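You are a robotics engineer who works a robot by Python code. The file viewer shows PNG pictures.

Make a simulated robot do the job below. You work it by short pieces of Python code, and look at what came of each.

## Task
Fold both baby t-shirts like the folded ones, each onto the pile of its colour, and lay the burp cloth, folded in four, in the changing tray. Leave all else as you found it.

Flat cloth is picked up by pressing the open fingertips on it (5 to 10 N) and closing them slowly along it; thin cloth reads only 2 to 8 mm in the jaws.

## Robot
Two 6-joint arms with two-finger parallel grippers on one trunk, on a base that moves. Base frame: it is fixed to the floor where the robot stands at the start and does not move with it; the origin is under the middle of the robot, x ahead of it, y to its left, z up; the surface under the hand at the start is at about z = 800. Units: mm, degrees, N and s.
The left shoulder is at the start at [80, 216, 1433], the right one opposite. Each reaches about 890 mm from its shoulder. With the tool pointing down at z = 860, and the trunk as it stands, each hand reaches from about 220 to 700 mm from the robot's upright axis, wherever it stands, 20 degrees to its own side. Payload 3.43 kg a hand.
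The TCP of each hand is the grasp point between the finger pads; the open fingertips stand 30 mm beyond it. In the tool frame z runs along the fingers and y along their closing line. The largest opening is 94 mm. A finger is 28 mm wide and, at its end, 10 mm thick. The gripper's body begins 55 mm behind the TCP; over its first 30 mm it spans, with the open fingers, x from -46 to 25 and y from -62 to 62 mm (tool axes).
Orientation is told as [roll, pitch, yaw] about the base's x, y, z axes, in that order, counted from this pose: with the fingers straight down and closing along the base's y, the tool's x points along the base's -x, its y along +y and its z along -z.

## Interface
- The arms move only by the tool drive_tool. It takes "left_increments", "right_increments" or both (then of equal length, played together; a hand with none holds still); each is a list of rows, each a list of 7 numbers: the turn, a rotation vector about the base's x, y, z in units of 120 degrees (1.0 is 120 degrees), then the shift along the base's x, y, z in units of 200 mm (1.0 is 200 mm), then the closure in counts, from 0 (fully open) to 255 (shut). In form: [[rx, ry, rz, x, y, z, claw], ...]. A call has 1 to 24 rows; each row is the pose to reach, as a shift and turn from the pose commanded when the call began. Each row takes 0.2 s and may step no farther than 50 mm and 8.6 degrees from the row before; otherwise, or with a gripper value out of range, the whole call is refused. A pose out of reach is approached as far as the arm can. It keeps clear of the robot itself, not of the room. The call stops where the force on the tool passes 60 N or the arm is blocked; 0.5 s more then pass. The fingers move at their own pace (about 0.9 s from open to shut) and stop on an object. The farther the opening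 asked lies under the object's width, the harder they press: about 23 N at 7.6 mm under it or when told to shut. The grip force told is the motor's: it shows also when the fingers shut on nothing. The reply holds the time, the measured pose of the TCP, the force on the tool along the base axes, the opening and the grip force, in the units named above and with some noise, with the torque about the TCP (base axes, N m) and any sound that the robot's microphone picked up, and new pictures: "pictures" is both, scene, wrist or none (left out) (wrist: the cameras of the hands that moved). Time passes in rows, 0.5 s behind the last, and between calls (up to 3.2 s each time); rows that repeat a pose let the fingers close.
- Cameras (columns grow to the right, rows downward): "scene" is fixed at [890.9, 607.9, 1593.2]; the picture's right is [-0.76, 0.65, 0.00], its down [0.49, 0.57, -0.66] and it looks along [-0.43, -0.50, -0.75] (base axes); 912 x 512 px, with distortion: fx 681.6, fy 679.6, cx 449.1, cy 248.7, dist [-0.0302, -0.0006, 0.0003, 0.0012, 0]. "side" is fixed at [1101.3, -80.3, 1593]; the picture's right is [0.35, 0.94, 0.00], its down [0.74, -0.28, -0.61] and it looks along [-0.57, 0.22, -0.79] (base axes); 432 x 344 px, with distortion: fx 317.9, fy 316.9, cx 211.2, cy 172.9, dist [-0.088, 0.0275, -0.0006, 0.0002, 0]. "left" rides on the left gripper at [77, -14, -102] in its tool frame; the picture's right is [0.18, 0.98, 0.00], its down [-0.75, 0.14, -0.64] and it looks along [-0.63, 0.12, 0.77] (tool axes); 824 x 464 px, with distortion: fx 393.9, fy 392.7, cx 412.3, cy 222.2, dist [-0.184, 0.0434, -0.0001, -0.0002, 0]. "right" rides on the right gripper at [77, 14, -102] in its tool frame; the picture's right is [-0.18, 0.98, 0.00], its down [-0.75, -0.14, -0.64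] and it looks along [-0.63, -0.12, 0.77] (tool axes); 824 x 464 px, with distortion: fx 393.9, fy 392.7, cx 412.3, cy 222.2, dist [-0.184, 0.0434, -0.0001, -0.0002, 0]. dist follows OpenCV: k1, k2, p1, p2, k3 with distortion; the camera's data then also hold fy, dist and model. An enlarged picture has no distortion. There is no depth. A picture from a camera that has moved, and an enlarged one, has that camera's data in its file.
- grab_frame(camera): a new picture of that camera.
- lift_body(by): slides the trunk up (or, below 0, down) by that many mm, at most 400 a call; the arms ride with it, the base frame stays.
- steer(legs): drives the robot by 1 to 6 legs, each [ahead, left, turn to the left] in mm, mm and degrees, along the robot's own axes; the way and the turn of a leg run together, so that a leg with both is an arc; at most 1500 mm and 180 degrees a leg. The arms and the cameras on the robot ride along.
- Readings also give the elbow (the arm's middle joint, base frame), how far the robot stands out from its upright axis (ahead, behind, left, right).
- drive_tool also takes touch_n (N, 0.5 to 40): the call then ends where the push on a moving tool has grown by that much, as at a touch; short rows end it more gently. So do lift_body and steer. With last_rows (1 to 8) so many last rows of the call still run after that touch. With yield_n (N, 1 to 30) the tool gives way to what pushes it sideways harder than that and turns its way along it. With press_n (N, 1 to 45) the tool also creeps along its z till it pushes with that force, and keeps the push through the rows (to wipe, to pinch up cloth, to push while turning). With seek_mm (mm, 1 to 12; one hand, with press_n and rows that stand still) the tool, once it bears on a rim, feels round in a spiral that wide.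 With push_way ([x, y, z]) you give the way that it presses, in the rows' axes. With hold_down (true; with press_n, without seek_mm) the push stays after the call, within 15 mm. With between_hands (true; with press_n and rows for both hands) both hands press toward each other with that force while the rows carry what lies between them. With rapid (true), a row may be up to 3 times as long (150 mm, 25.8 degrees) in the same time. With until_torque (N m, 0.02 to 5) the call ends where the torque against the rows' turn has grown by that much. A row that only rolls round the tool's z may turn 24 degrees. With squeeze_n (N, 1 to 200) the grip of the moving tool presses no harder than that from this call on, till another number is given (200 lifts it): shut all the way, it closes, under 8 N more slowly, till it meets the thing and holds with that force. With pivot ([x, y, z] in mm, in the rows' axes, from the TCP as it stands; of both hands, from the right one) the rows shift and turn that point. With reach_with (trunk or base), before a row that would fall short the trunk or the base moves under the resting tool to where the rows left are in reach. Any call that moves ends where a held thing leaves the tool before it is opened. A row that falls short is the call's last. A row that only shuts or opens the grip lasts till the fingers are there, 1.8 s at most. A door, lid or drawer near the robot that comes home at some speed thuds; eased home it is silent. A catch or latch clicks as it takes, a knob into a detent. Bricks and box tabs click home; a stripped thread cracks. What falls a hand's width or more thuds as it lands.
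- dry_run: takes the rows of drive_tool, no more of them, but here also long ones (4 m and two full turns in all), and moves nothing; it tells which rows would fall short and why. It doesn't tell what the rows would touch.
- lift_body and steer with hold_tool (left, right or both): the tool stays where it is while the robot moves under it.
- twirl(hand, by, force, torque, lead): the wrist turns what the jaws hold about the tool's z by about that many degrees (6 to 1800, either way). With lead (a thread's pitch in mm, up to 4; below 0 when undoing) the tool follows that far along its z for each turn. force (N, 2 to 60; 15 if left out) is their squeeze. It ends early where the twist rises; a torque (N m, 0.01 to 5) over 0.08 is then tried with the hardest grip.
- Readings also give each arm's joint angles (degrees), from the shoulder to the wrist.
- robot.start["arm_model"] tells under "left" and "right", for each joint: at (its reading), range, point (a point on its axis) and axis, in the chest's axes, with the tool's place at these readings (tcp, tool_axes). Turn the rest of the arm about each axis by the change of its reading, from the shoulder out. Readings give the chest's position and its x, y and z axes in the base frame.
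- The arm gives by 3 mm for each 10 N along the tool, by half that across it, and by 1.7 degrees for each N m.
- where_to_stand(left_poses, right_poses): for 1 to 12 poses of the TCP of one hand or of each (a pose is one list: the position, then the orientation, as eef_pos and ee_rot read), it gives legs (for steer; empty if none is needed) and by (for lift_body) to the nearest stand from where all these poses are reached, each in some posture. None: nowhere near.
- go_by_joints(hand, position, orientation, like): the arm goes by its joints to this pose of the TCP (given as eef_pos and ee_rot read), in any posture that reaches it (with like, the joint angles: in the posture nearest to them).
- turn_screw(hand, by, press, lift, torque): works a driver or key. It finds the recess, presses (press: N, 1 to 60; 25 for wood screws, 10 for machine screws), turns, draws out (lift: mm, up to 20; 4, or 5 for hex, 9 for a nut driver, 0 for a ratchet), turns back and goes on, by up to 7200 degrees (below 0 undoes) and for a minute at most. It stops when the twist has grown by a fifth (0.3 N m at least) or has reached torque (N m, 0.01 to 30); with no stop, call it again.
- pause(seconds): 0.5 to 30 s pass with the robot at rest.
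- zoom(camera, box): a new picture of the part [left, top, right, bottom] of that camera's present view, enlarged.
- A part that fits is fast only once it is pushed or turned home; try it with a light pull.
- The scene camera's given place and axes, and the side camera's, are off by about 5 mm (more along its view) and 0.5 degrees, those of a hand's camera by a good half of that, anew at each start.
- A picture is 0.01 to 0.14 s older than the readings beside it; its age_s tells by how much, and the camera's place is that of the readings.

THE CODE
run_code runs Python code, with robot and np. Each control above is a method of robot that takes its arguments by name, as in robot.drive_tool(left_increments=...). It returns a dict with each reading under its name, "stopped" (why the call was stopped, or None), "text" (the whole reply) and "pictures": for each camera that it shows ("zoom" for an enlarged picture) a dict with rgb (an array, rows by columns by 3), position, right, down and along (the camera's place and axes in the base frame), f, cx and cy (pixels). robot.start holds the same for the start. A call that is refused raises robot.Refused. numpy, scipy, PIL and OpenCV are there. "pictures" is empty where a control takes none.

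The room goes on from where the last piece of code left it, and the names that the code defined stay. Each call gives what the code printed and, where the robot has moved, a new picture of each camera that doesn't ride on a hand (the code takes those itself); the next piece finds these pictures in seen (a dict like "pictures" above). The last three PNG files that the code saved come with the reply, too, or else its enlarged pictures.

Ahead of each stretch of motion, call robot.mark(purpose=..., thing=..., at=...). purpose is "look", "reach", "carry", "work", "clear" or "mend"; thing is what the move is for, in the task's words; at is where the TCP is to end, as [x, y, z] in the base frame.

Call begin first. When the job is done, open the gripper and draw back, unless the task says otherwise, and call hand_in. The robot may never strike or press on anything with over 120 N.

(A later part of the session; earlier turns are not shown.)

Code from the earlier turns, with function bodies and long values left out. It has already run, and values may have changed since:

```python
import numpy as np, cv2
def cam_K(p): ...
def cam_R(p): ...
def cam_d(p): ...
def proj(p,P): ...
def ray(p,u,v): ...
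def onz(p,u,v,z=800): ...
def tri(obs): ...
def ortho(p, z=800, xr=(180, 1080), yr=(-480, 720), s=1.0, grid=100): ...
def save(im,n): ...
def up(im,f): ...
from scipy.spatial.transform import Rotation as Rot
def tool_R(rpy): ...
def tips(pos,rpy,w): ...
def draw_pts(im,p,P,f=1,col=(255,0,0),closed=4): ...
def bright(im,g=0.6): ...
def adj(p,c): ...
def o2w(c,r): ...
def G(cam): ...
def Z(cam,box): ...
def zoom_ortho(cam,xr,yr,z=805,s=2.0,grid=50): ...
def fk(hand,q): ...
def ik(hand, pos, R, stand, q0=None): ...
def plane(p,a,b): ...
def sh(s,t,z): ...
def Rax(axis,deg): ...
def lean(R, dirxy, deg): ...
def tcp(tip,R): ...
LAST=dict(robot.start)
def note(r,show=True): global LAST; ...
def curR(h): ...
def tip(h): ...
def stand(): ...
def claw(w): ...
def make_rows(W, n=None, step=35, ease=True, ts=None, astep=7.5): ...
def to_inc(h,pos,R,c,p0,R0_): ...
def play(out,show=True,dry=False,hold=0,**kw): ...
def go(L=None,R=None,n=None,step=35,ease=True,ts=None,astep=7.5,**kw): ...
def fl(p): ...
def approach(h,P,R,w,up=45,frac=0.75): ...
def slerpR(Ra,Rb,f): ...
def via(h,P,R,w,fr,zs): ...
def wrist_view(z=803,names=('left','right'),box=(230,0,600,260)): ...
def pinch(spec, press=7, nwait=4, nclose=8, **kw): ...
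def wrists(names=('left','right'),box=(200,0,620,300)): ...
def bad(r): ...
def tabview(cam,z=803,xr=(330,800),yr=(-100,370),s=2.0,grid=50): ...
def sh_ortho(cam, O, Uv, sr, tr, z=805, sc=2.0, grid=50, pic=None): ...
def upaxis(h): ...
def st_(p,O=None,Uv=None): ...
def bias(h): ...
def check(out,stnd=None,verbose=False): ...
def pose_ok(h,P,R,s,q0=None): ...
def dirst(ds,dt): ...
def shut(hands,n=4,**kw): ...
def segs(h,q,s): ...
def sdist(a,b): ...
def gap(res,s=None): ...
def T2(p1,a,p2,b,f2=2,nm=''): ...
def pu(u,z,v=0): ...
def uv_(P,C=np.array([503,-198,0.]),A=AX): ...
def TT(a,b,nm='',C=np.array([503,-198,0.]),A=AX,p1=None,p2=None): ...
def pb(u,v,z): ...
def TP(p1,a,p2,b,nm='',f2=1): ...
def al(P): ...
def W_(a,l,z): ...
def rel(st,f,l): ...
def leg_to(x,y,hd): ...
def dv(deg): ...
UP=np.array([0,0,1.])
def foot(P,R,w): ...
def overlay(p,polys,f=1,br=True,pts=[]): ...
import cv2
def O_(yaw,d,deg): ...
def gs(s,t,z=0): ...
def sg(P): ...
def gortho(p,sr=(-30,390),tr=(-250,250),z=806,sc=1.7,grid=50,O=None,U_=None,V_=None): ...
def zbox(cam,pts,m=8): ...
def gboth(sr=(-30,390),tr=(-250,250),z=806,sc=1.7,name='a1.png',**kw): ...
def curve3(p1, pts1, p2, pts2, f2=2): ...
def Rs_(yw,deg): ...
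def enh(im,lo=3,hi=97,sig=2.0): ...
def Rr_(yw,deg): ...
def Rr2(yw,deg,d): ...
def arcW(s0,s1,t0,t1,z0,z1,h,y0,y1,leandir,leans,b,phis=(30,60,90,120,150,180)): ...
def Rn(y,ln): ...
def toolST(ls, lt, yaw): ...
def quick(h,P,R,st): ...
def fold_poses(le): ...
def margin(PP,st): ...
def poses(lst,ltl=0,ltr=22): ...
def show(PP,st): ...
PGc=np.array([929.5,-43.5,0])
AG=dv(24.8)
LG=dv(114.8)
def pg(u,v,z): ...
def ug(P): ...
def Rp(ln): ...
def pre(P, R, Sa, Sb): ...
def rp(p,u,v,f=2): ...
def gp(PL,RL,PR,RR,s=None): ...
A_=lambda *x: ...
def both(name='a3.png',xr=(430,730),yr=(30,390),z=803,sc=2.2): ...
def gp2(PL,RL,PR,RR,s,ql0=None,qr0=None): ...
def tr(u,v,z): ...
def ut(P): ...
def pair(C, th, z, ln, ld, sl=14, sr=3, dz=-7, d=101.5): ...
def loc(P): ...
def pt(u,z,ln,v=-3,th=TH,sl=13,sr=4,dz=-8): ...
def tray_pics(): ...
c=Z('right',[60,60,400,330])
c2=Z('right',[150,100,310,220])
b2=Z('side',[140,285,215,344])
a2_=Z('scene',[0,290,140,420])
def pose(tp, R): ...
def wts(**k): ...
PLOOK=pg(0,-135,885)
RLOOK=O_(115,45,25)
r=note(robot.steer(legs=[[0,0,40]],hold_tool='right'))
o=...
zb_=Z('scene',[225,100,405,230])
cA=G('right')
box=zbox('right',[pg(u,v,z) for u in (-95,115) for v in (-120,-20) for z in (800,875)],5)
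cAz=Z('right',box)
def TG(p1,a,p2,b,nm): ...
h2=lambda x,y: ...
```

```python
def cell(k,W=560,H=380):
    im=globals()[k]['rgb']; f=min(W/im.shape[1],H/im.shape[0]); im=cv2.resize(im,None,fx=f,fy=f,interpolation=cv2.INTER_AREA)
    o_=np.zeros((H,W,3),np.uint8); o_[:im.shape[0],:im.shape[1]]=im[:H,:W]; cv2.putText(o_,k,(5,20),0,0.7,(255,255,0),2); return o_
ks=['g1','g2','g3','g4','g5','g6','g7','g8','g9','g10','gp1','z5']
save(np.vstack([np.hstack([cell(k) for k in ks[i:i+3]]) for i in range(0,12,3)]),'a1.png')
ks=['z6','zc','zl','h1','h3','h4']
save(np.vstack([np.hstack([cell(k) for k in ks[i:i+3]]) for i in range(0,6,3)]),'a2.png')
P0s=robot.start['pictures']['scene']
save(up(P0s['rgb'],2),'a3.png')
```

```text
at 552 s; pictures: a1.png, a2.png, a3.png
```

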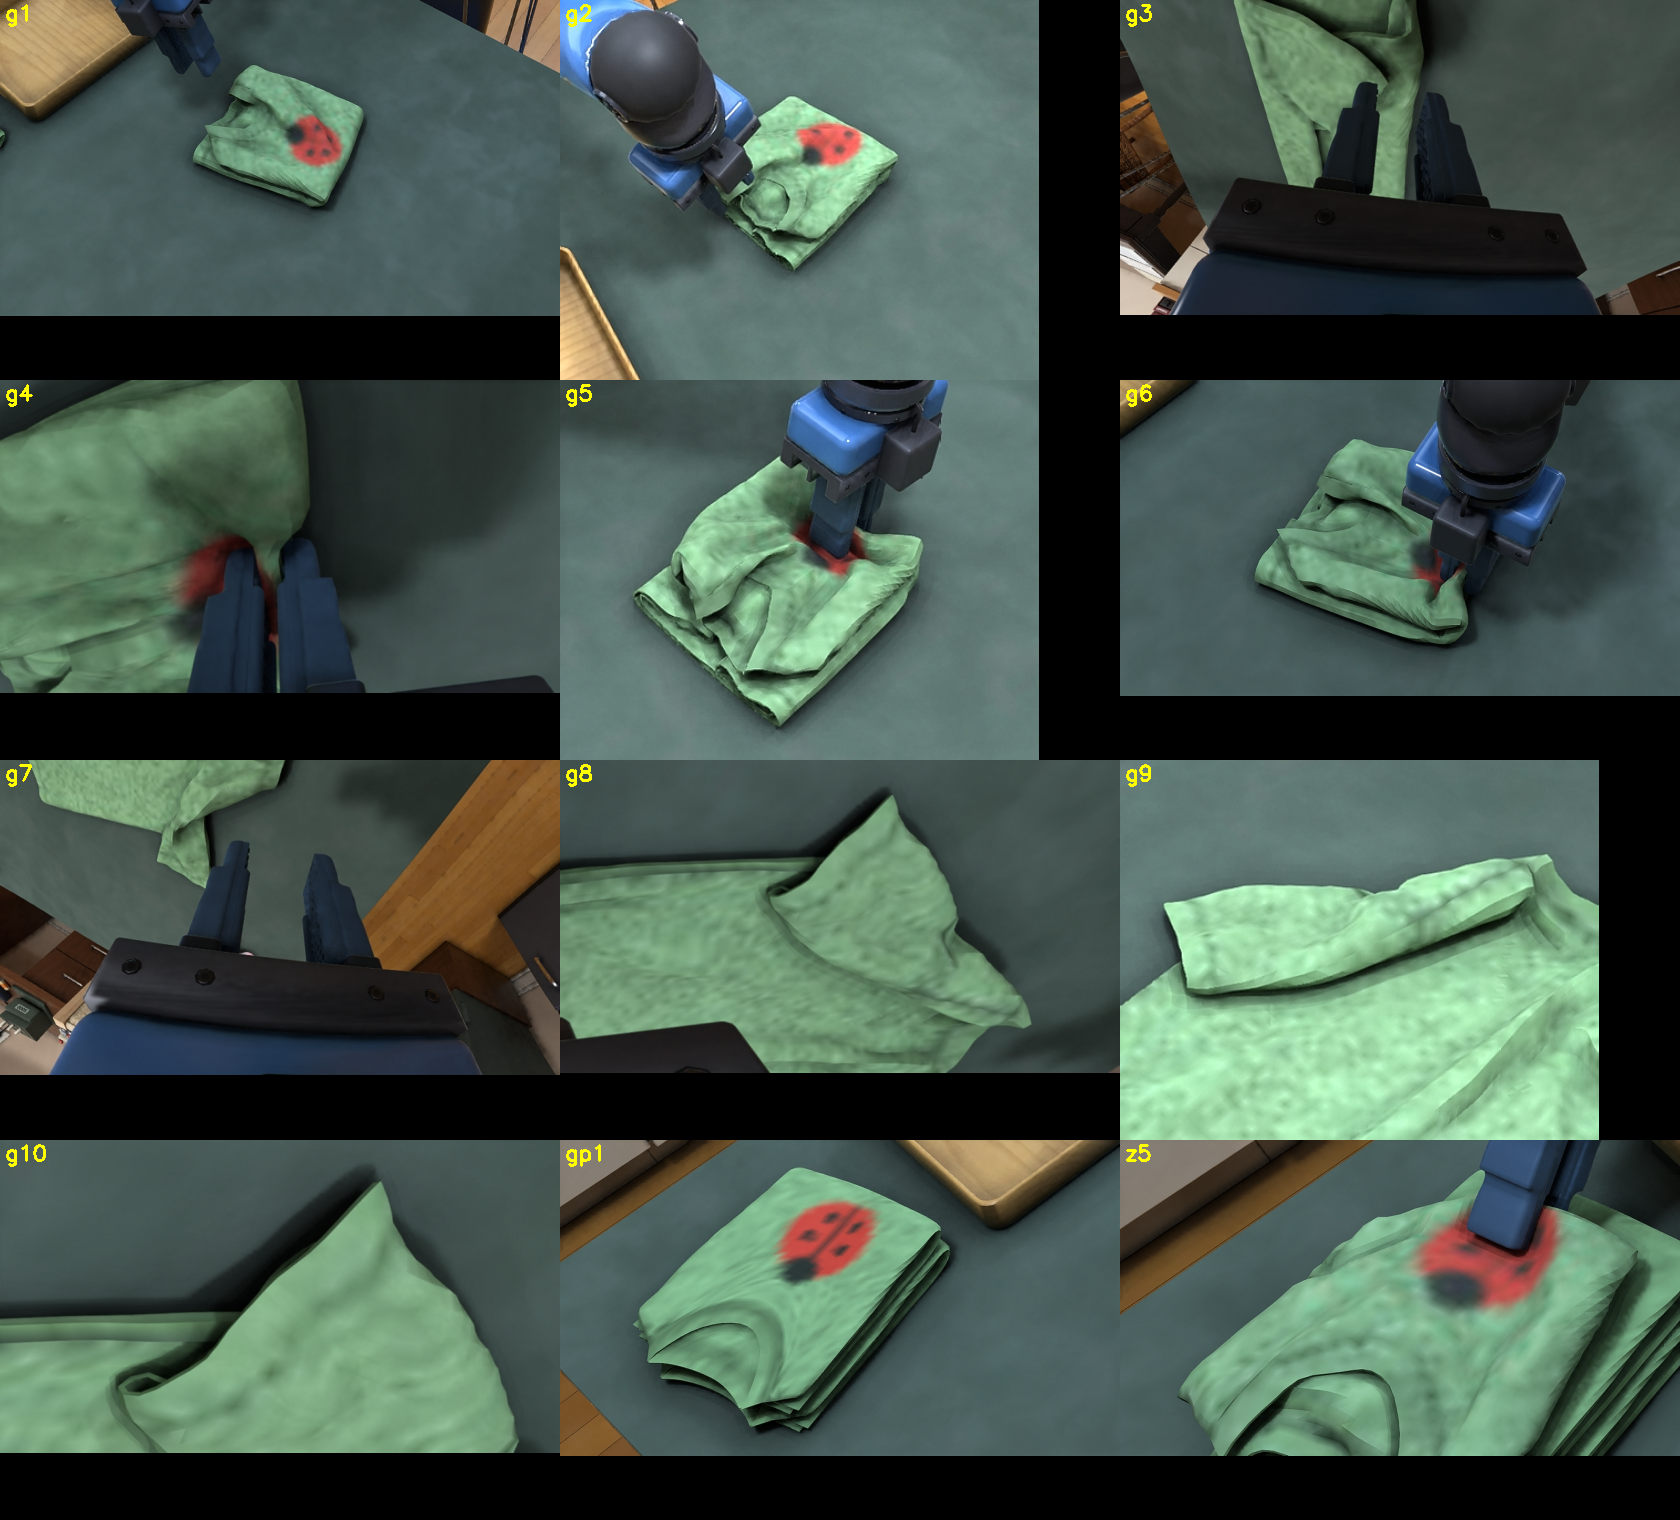

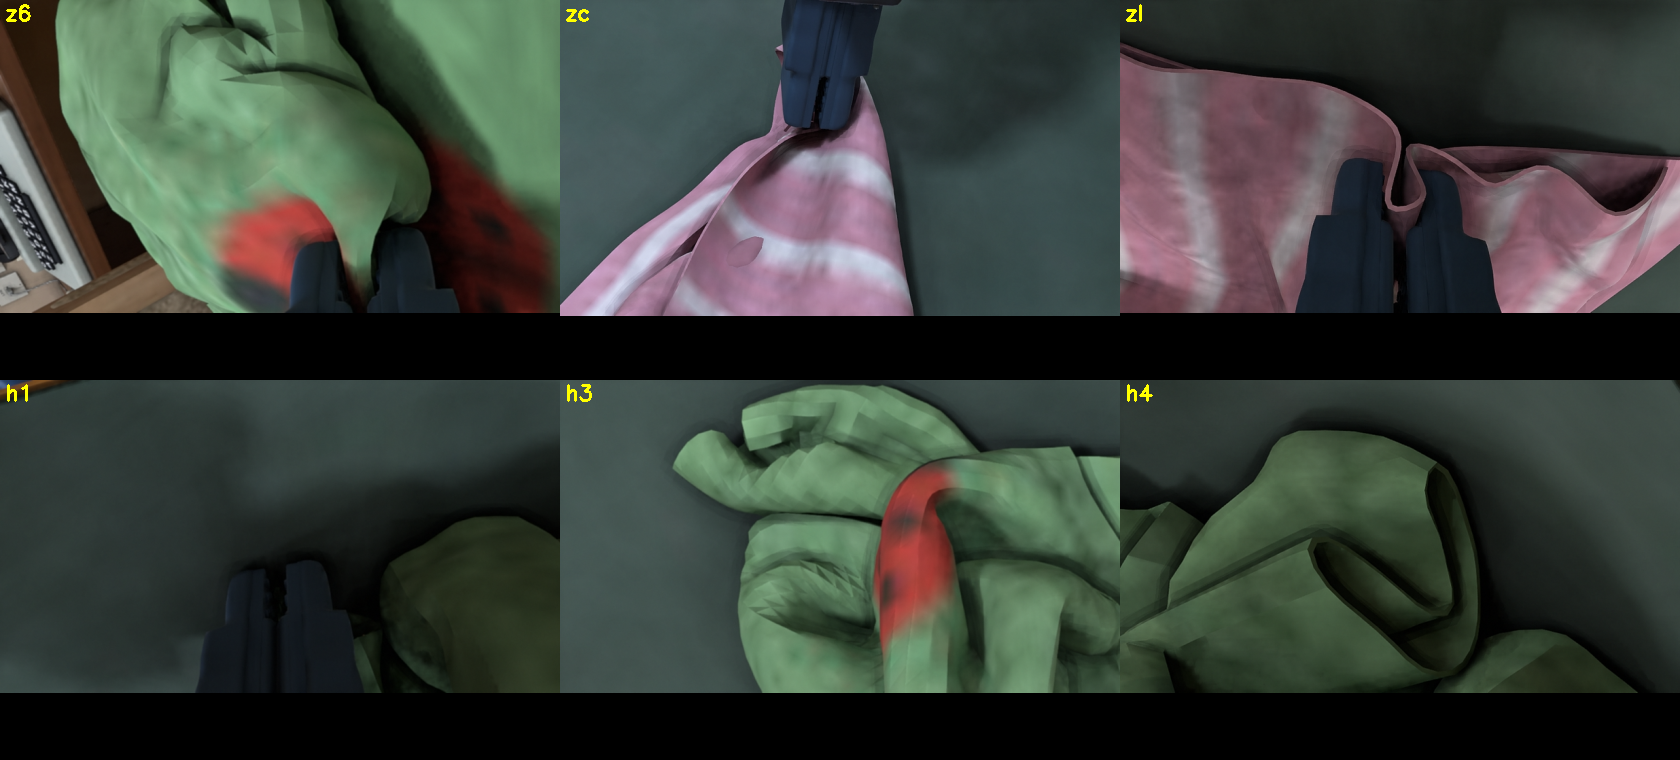

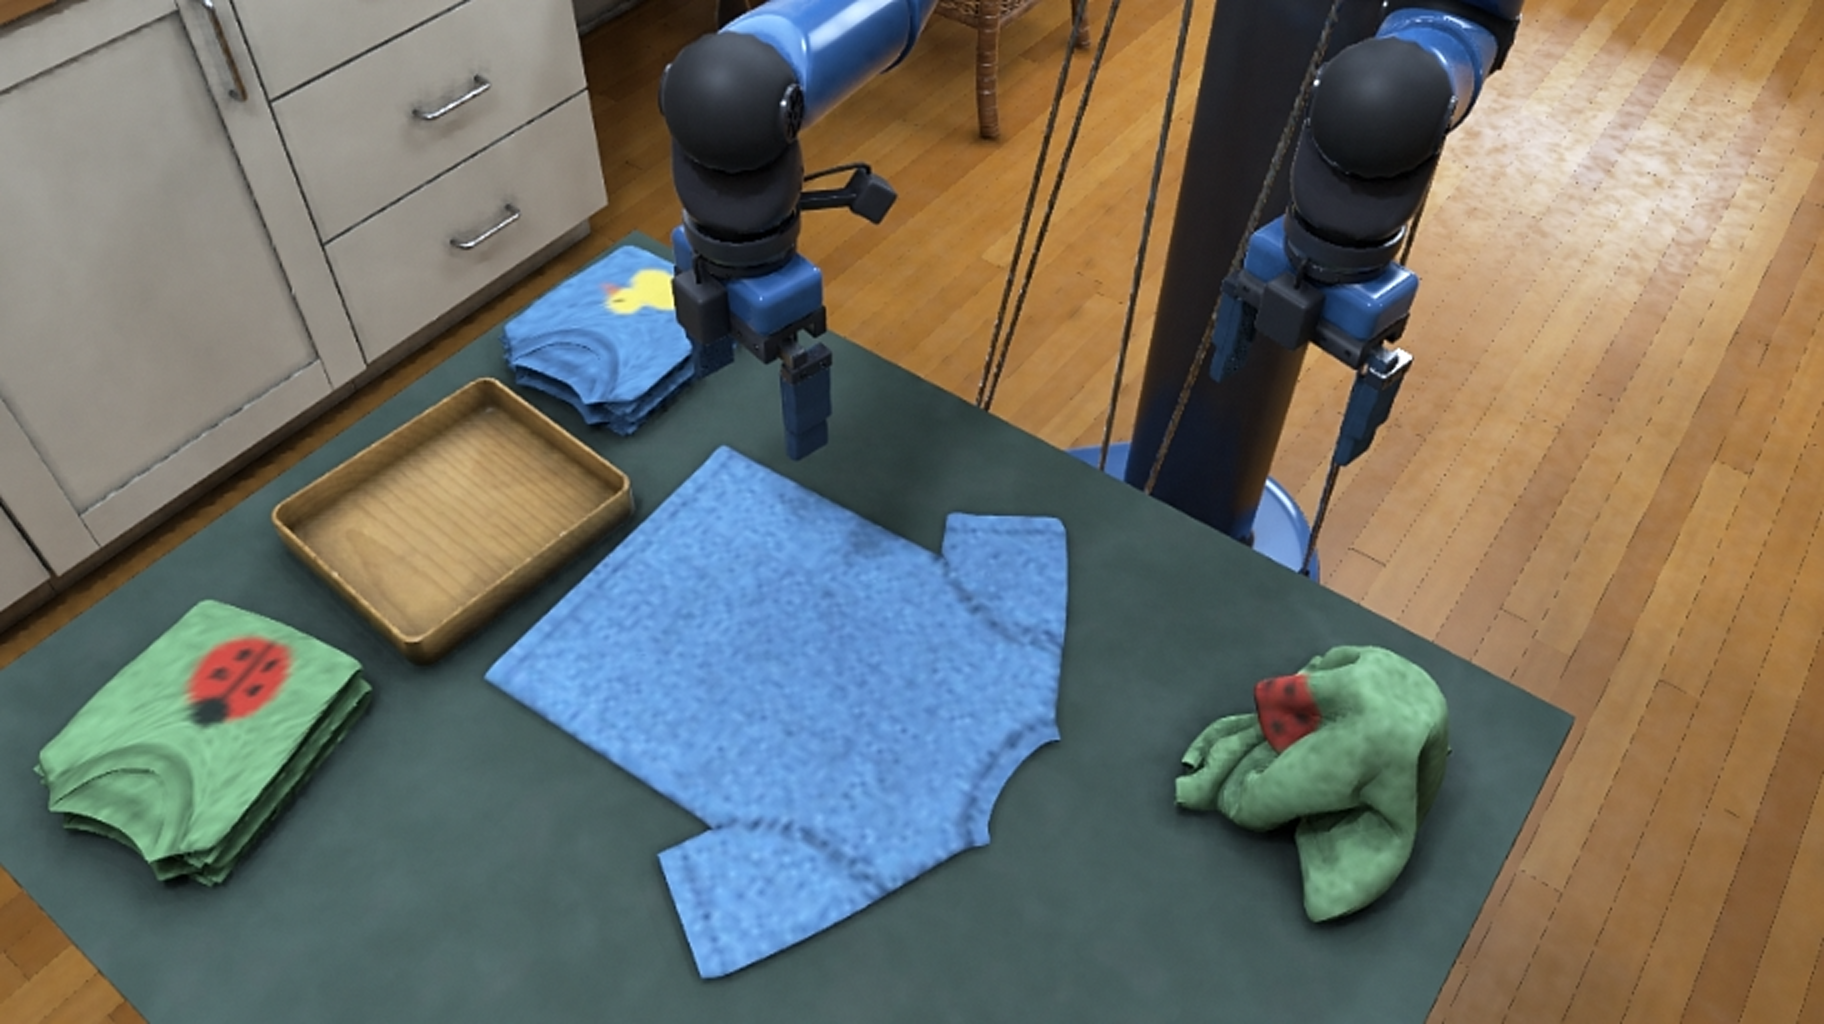

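```python
go(R=[(pg(8,-128,862),O_(115,55,30),94)],n=5)
cB=G('right')
box=zbox('right',[pg(u,v,z) for u in (-70,90) for v in (-108,-55) for z in (800,865)],5); print(box)
cBz=Z('right',box); save(up(cBz['rgb'],2),'a1.png')
box=zbox('right',[pg(u,v,z) for u in (-20,70) for v in (-108,-80) for z in (800,830)],5); print(box)
cBy=Z('right',box); save(up(np.uint8(np.clip(255*(cBy['rgb']/255.)**0.7,0,255)),2),'a2.png')
```

```text
t 553.3 stopped: None
  left tip [549.8 299.4 911.4] rot [20.9, -10.7, -45.8] F [-0.5, 0.5, -1.3] w 93.9 g 0.0
  right tip [ 990.6 -157.2  862. ] rot [-26.9, -14.2, 118.4] F [1.1, 0.2, 0.1] w 93.9 g 0.1
  | right joints allow a turn about the tool's z of: [300.0, -40.0]
[271, 87, 638, 306]
[334, 89, 530, 196]
at 553 s; pictures: scene, side, a1.png, a2.png
```

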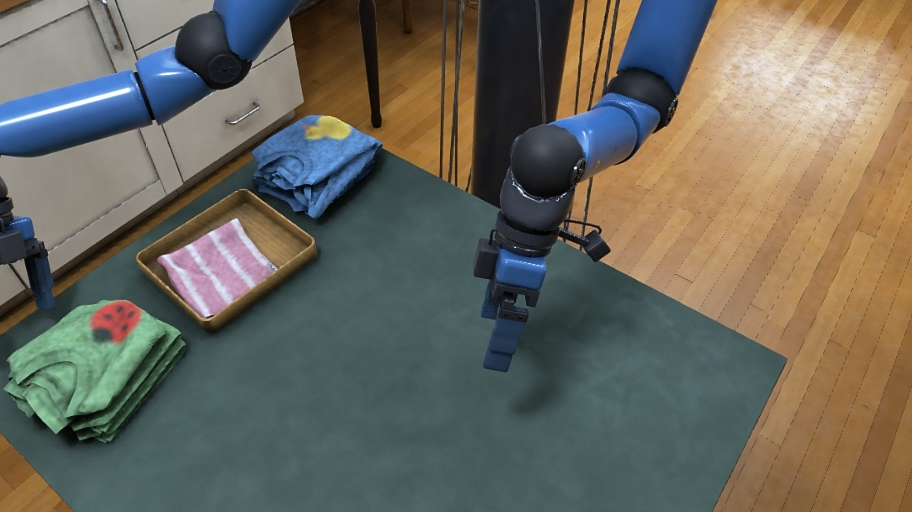

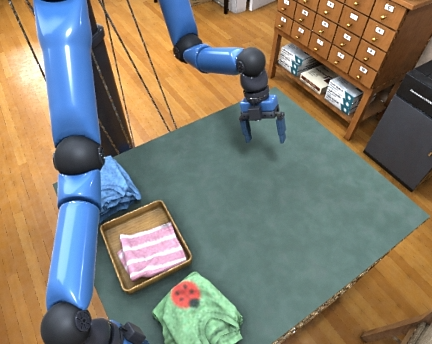

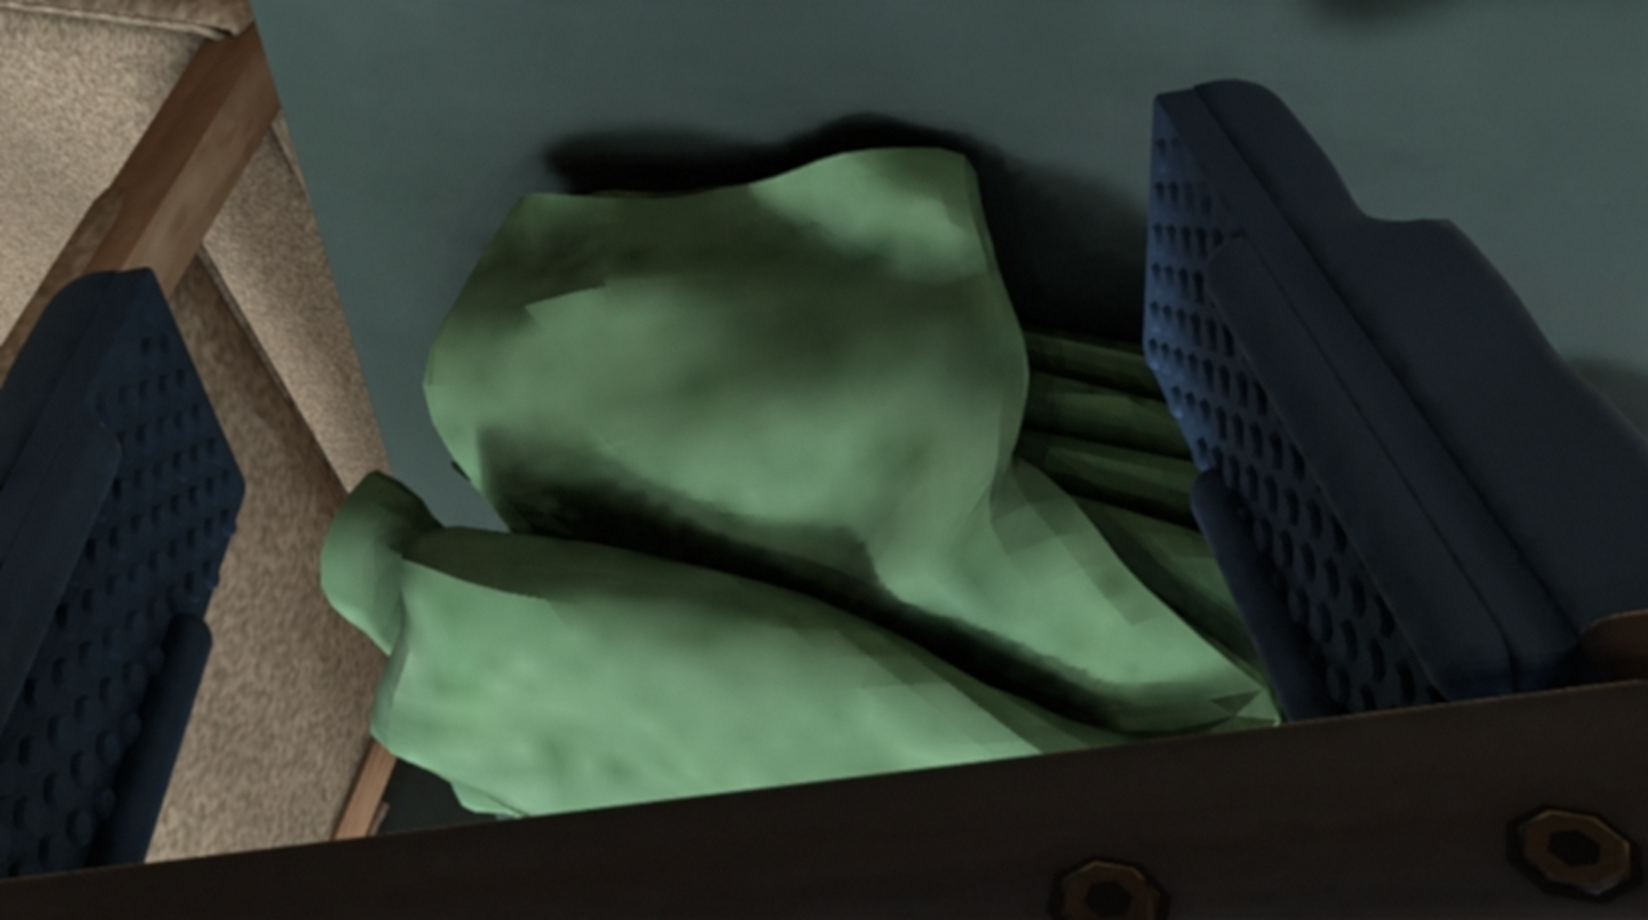

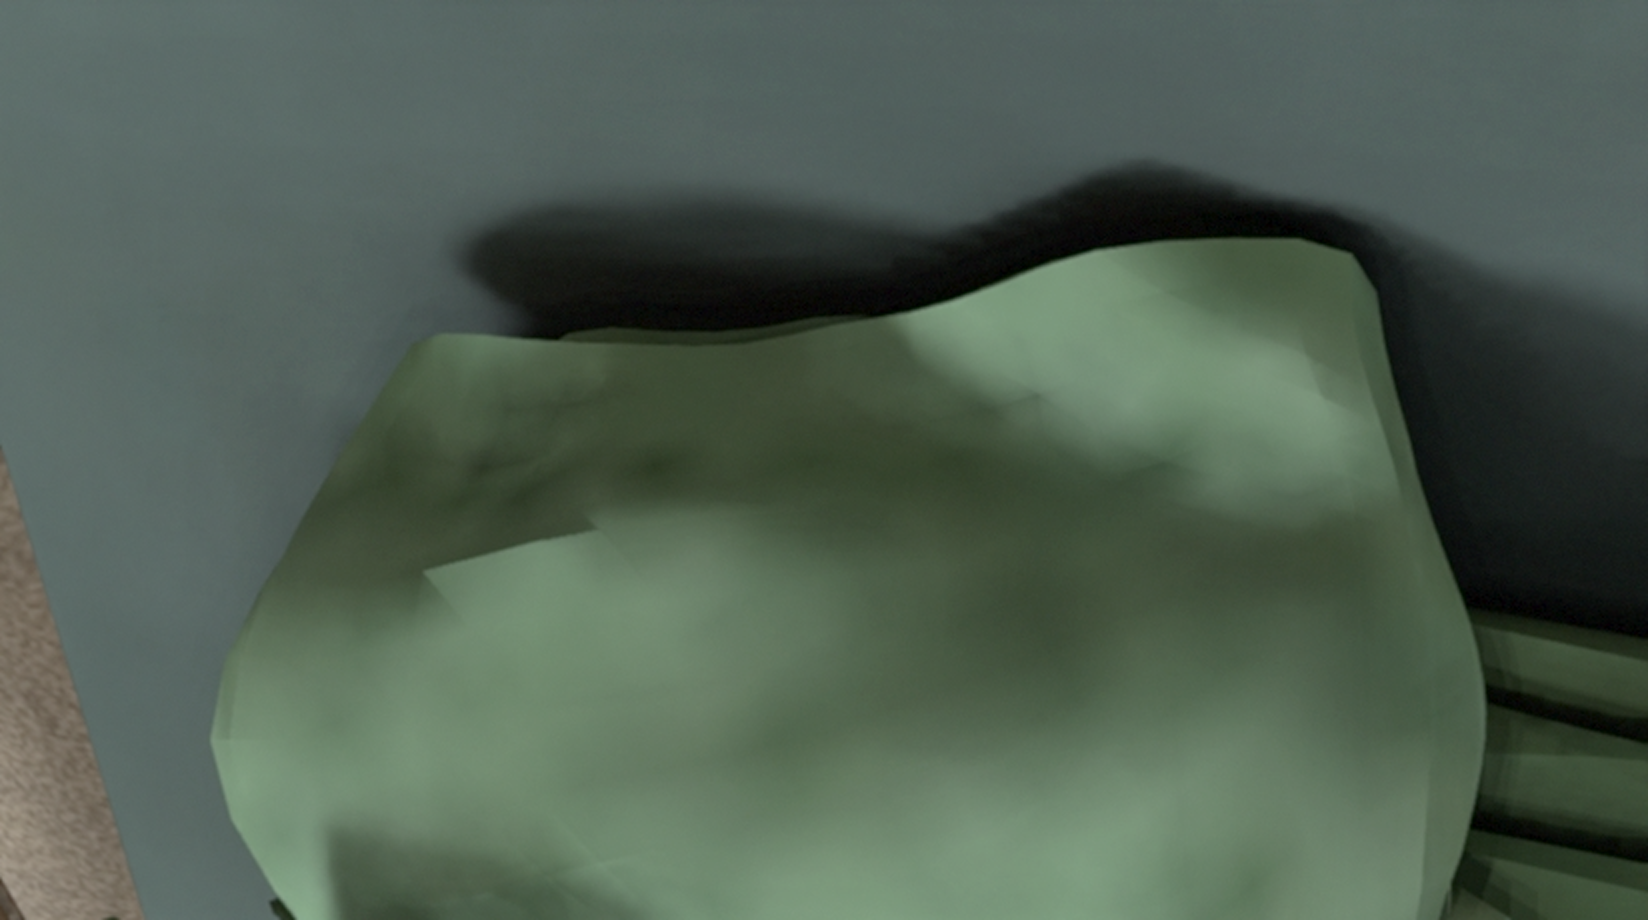

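```python
TG(c2,(205,303),cBz,h2(880,582),'ridge root')
TG(c2,(20,320),cBz,h2(425,385),'far bulge')
TG(c2,(255,200),cBz,h2(1015,460),'armpit')
TG(c2,(245,68),cBz,h2(962,153),'near cuff')
TG(c2,(100,195),cBz,h2(525,195),'far cuff')
TG(c2,(412,290),cBz,h2(1262,690),'fold end')
TG(c,(257,252),cBz,h2(375,472),'shoulder')
TG(a2_,(115,280),cBz,h2(375,472),'shoulder (scene)')
TG(c,(257,252),a2_,(115,280),'shoulder (scene,c)')
# profile of the sleeve and the upper edge: cut c2's silhouettes with planes u=const
def onu(p,px,u):
    o_,d_=ray(p,*px); t=(u-(o_-PGc)@AG)/(d_@AG); return ug(o_+d_*t)
def onv(p,px,v):
    o_,d_=ray(p,*px); t=(v-(o_-PGc)@LG)/(d_@LG); return ug(o_+d_*t)
for px in [(100,352),(150,340),(200,334),(250,334),(300,335)]:
    print('upper edge c2',px,[np.round(ug(onz(c2,*px,z=z))).tolist() for z in (848,855,862)])
for px in [(500,533),(650,552),(800,592),(900,635),(1000,690)]:
    print('upper edge cB',px,[np.round(ug(onz(cBz,*h2(*px),z=z))).tolist() for z in (848,855,862)])
for px in [(270,390),(300,450),(330,510),(360,570),(385,625),(410,680)]:
    print('upper edge side',px,[np.round(ug(onz(b2,*h2(*px),z=z))).tolist() for z in (855,)])
for px in [(268,480),(268,560),(288,625),(285,680)]:
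    print('sleeve side',px,[np.round(ug(onz(b2,*h2(*px),z=z))).tolist() for z in (810,835)])
```

```text
ridge root [ -7. -73. 849.] [0. 0.]
far bulge [ 63. -84. 839.] [0. 0.]
armpit [-21. -83. 833.] [0.1 0.1]
near cuff [  -5. -100.  800.] [0.2 0.2]
far cuff [ 58. -93. 807.] [1.3 1.3]
fold end [-53. -59. 845.] [1. 1.]
shoulder [ 67. -79. 856.] [3.6 3.6]
shoulder (scene) [ 55. -91. 859.] [1.5 1.5]
shoulder (scene,c) [ 56. -81. 866.] [1.7 1.7]
upper edge c2 (100, 352) [[35.0, -73.0, 848.0], [22.0, -75.0, 855.0], [9.0, -77.0, 862.0]]
upper edge c2 (150, 340) [[18.0, -71.0, 848.0], [6.0, -73.0, 855.0], [-6.0, -75.0, 862.0]]
upper edge c2 (200, 334) [[4.0, -68.0, 848.0], [-8.0, -70.0, 855.0], [-19.0, -72.0, 862.0]]
upper edge c2 (250, 334) [[-8.0, -64.0, 848.0], [-19.0, -66.0, 855.0], [-31.0, -69.0, 862.0]]
upper edge c2 (300, 335) [[-20.0, -60.0, 848.0], [-30.0, -62.0, 855.0], [-41.0, -65.0, 862.0]]
upper edge cB (500, 533) [[53.0, -63.0, 848.0], [46.0, -75.0, 855.0], [38.0, -87.0, 862.0]]
upper edge cB (650, 552) [[27.0, -67.0, 848.0], [21.0, -79.0, 855.0], [16.0, -90.0, 862.0]]
upper edge cB (800, 592) [[5.0, -65.0, 848.0], [1.0, -77.0, 855.0], [-4.0, -89.0, 862.0]]
upper edge cB (900, 635) [[-8.0, -59.0, 848.0], [-12.0, -72.0, 855.0], [-15.0, -84.0, 862.0]]
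upper edge cB (1000, 690) [[-21.0, -51.0, 848.0], [-24.0, -64.0, 855.0], [-26.0, -77.0, 862.0]]
upper edge side (270, 390) [[-50.0, -62.0, 855.0]]
upper edge side (300, 450) [[-38.0, -65.0, 855.0]]
upper edge side (330, 510) [[-25.0, -68.0, 855.0]]
upper edge side (360, 570) [[-13.0, -71.0, 855.0]]
upper edge side (385, 625) [[-3.0, -74.0, 855.0]]
upper edge side (410, 680) [[8.0, -76.0, 855.0]]
sleeve side (268, 480) [[-49.0, -71.0, 810.0], [-43.0, -72.0, 835.0]]
sleeve side (268, 560) [[-37.0, -80.0, 810.0], [-32.0, -81.0, 835.0]]
sleeve side (288, 625) [[-25.0, -85.0, 810.0], [-20.0, -86.0, 835.0]]
sleeve side (285, 680) [[-18.0, -92.0, 810.0], [-13.0, -92.0, 835.0]]
at 553 s; pictures: none, as the robot has not moved
```

```python
RE=O_(25,82,26)
def fingers(P,R,w):
    for sg_ in (1,-1):
        print('  finger',[ug(P+R[:,1]*sg_*(w/2+t)+R[:,0]*x).tolist() for t in (0,10) for x in (-14,14)])
PE=pg(20,-74,843); fingers(PE,RE,46)
Ppre=PE-RE[:,2]*34
robot.mark(purpose="mend",thing="green t-shirt's sleeve that hangs off the pile",at=[float(x) for x in tcp(PE,RE)])
o=make_rows({'right':[(pg(12,-112,884),slerpR(curR('right'),RE,.5),62),(Ppre,RE,46)]},step=30)
check(o); rr=play(o,dry=True)
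q=np.array(LAST['right_joint angles'])
for P,R in [(PE,RE),(pg(20,-58,845),RE),(pg(15,-50,905),RE),(pg(10,-20,905),RE)]:
    q,e,el=ik('right',tcp(P,R),R,stand(),q); print(q.round(0),round(e,1),np.round(quick('right',P,R,stand())))
if 'every row' in rr['text']:
    play(o)
    cC=G('right'); save(up(cC['rgb'][:320],2),'a1.png')
    za_=Z('scene',[0,250,200,440]); save(za_['rgb'],'a2.png')
```

```text
finger [[32.0, -53.0, 855.0], [5.0, -52.0, 848.0], [32.0, -44.0, 858.0], [5.0, -43.0, 852.0]]
  finger [[35.0, -96.0, 838.0], [8.0, -95.0, 831.0], [35.0, -105.0, 834.0], [8.0, -104.0, 828.0]]
right err 0.0 min [  59.   41.    0.   35.   24.  -87. -127.] max [ 63.  50.   0.  51.  28. -80. -36.] elbow z 1101.0
dry 15 rows: every row is in reach
[ 58.  56.   0.  18.  27. -75. -40.] 0.0 [-58. 683.  70.  61.]
[ 56.  49.   0.  31.  26. -81. -35.] 0.0 [-56. 674.  75.  55.]
[ 56.  44.   0.  53.  26. -95. -28.] 0.0 [-56. 642.  89.  50.]
[ 54.  40.   0.  60.  26. -97. -24.] 0.0 [-54. 625.  91.  45.]
t 556.7 stopped: None
  left tip [549.8 299.5 911.4] rot [20.9, -10.7, -45.8] F [-0.1, -0.5, 0.5] w 93.9 g 0.0
  right tip [ 974.9 -117.3  872.2] rot [22.3, -14.2, 22.1] F [0.8, 0.0, 1.1] w 45.8 g 0.1
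  | right joints allow a turn about the tool's z of: [200.0, -130.0]
at 557 s; pictures: scene, side, a1.png, a2.png
```

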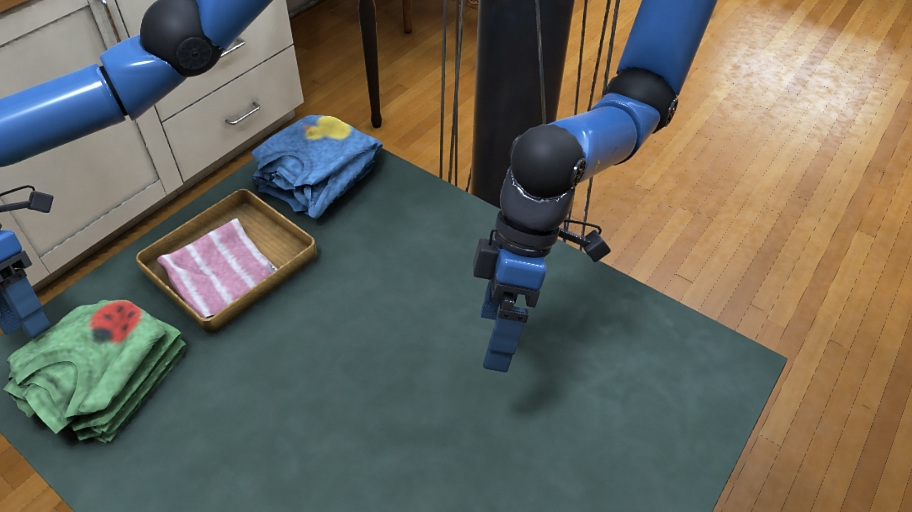

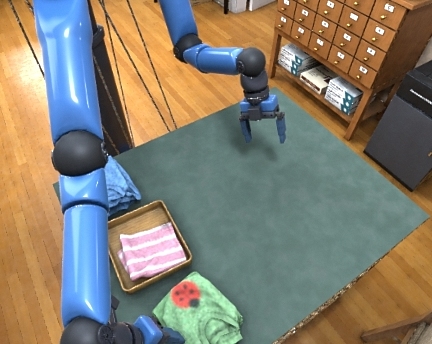

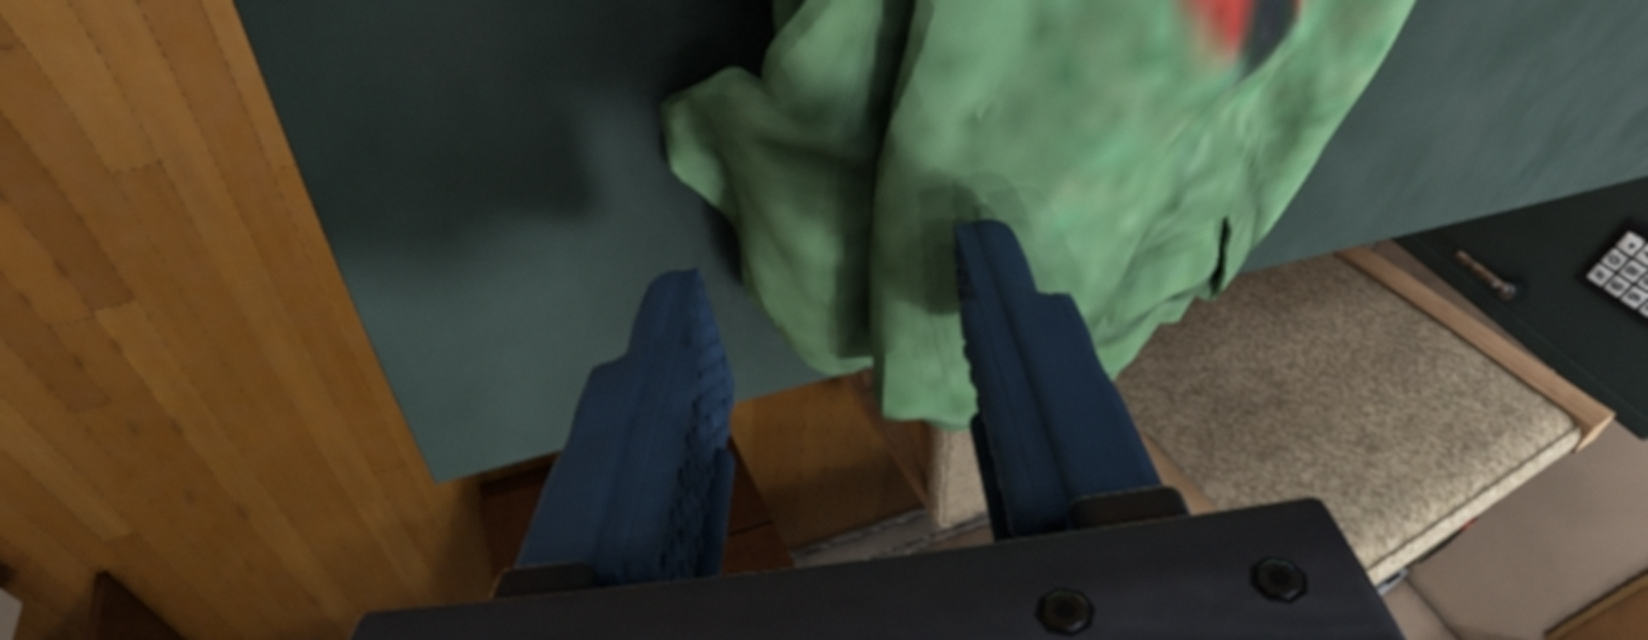

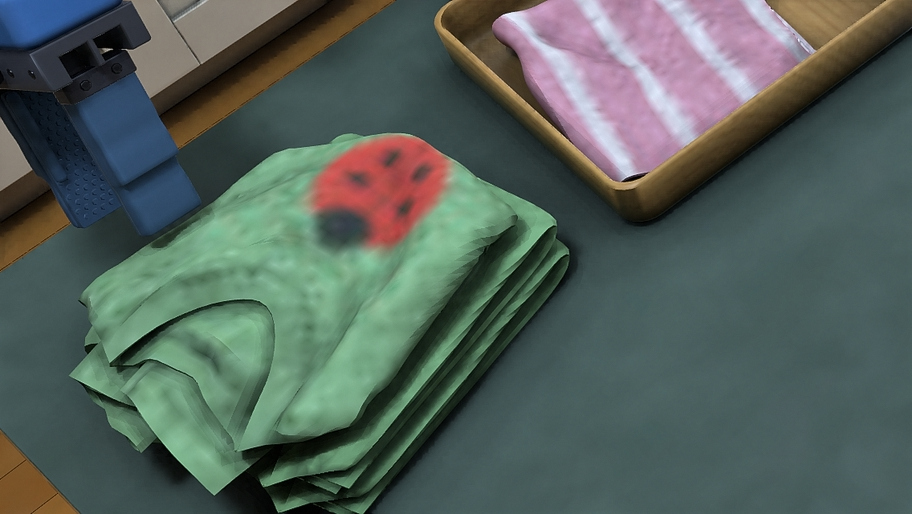

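```python
RE=O_(25,70,25)
PE=pg(21,-73,834); fingers(PE,RE,46)
o=make_rows({'right':[(PE,RE,46)]},n=6,ease=False)
check(o); rr=play(o,dry=True)
r=play(o,touch_n=4)
print(ug(tip('right'))); fingers(tip('right'),curR('right'),46)
cD=G('right'); save(up(cD['rgb'][:320],2),'a1.png')
za_=Z('scene',[0,250,200,440]); save(za_['rgb'],'a2.png')
```

```text
finger [[33.0, -52.0, 845.0], [6.0, -50.0, 837.0], [33.0, -42.0, 848.0], [6.0, -41.0, 840.0]]
  finger [[36.0, -96.0, 831.0], [9.0, -94.0, 823.0], [36.0, -105.0, 828.0], [9.0, -104.0, 820.0]]
right err 0.0 min [ 57.  45.   0.  37.  25. -85. -36.] max [ 59.  48.   0.  38.  26. -78. -36.] elbow z 1125.0
dry 6 rows: every row is in reach
t 558.9 stopped: stopped in row 6 (right hand): the force on the tool changed by as much as was asked; the commanded pose now lies on the row's line, as far along as the tool got
  left tip [550.1 299.6 911.1] rot [20.8, -10.7, -45.8] F [0.1, -0.1, -0.1] w 93.9 g 0.0
  right tip [ 980.5 -103.8  843.7] rot [19.4, -16.9, 22.2] F [0.0, -0.6, 1.6] w 46.2 g 0.2
  | right joints allow a turn about the tool's z of: [200.0, -130.0] | stopped in row 6 (right hand): the force on the tool changed by as much as was asked; the commanded pose now lies on the row's line, as far along as the tool got
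[ 21. -76. 844.]
  finger [[33.0, -55.0, 855.0], [6.0, -54.0, 847.0], [33.0, -45.0, 858.0], [6.0, -44.0, 850.0]]
  finger [[36.0, -98.0, 840.0], [9.0, -97.0, 832.0], [36.0, -108.0, 837.0], [9.0, -107.0, 829.0]]
at 559 s; pictures: scene, side, a1.png, a2.png
```

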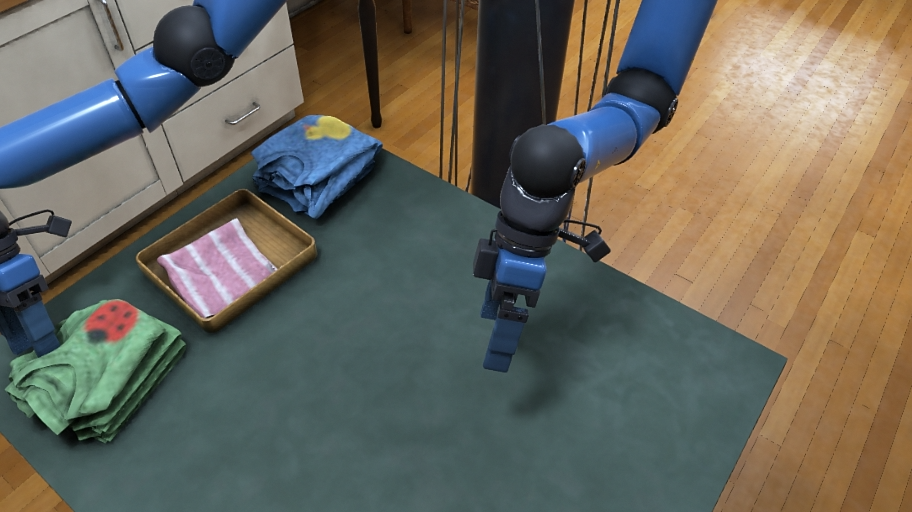

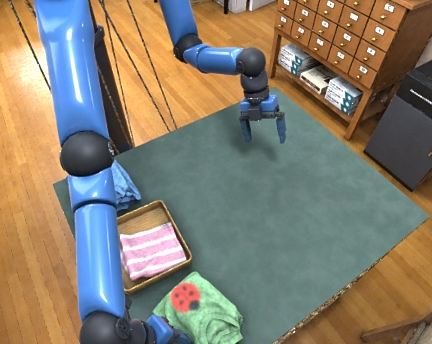

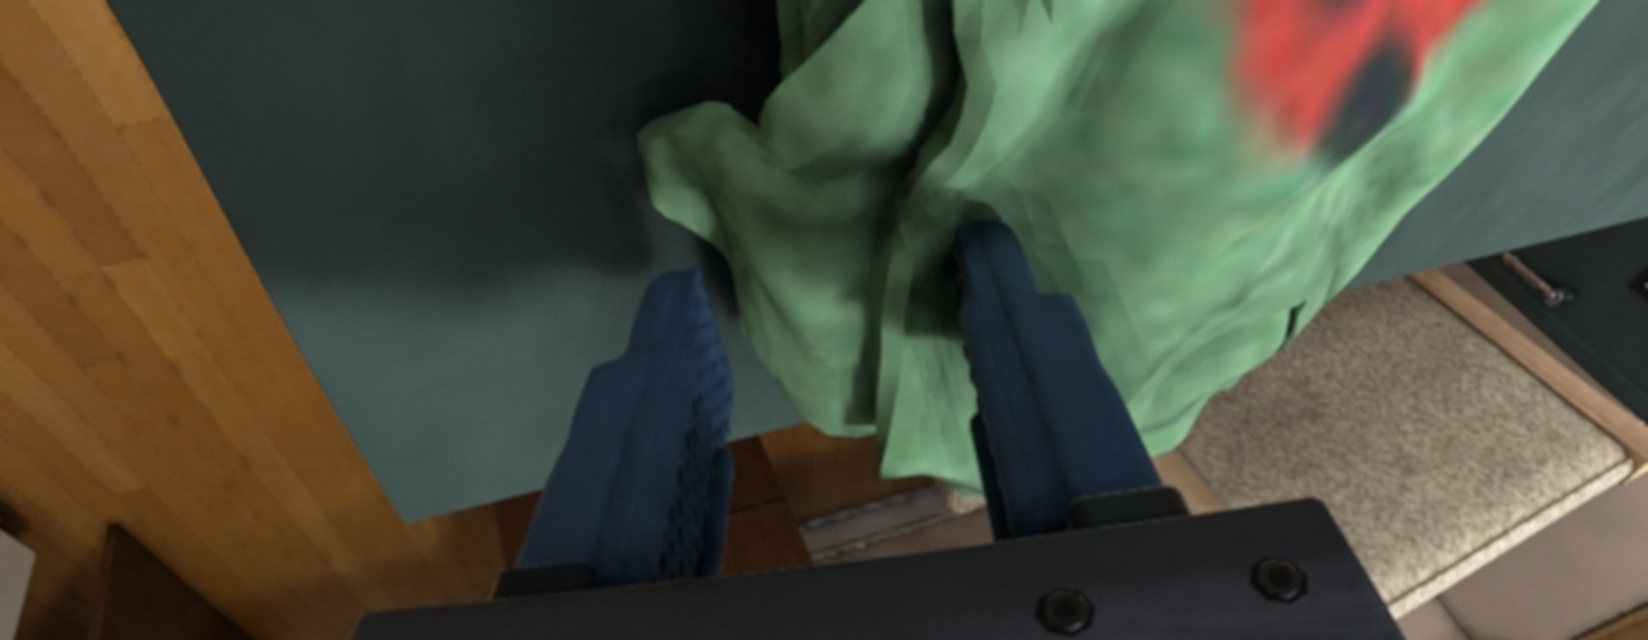

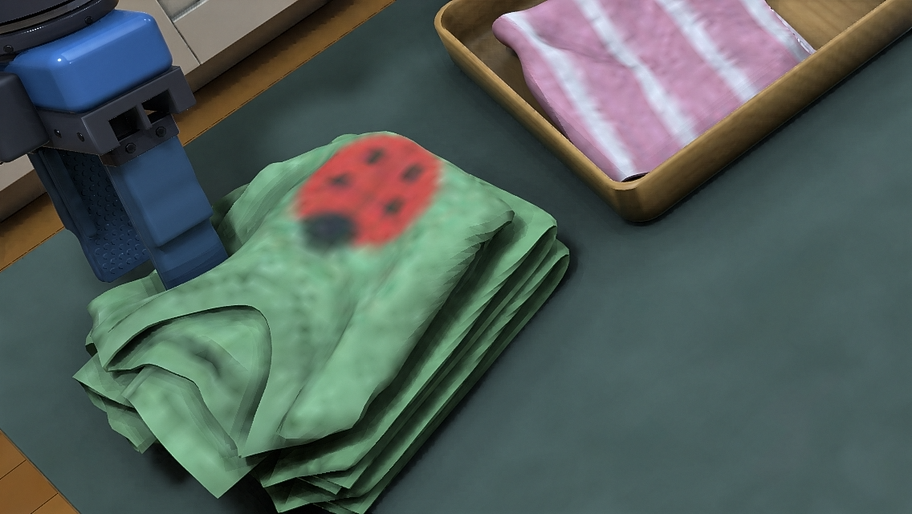

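```python
P_a=tip('right'); P_b=pg(21,-65,845.5); Rn=curR('right')
n=10
fw=np.clip(np.arange(1,n+1)/7.,0,1); fm=np.clip((np.arange(1,n+1)-0.7)/5.8,0,1)
pos=np.array([tcp(P_a+(P_b-P_a)*f-UP*1.5*(1-f),Rn) for f in fm]); cl=claw(46)+(255-claw(46))*fw
o={'right':(pos,Rot.from_matrix(np.array([Rn]*n)),cl)}
r=play(o,squeeze_n=200)
print(ug(tip('right')))
cE=G('right'); save(up(cE['rgb'][:320],2),'a1.png')
za_=Z('scene',[0,250,200,440]); save(za_['rgb'],'a2.png')
```

```text
t 561.1 stopped: None
  left tip [548.  300.  911.2] rot [20.9, -10.7, -45.8] F [0.6, -0.2, 0.9] w 93.9 g 0.0
  right tip [976.7 -96.7 848.7] rot [19.0, -16.9, 22.1] F [1.5, -3.7, 6.3] w 7.4 g 7.0
  | right joints allow a turn about the tool's z of: [200.0, -130.0]
[ 20. -68. 849.]
at 561 s; pictures: scene, side, a1.png, a2.png
```

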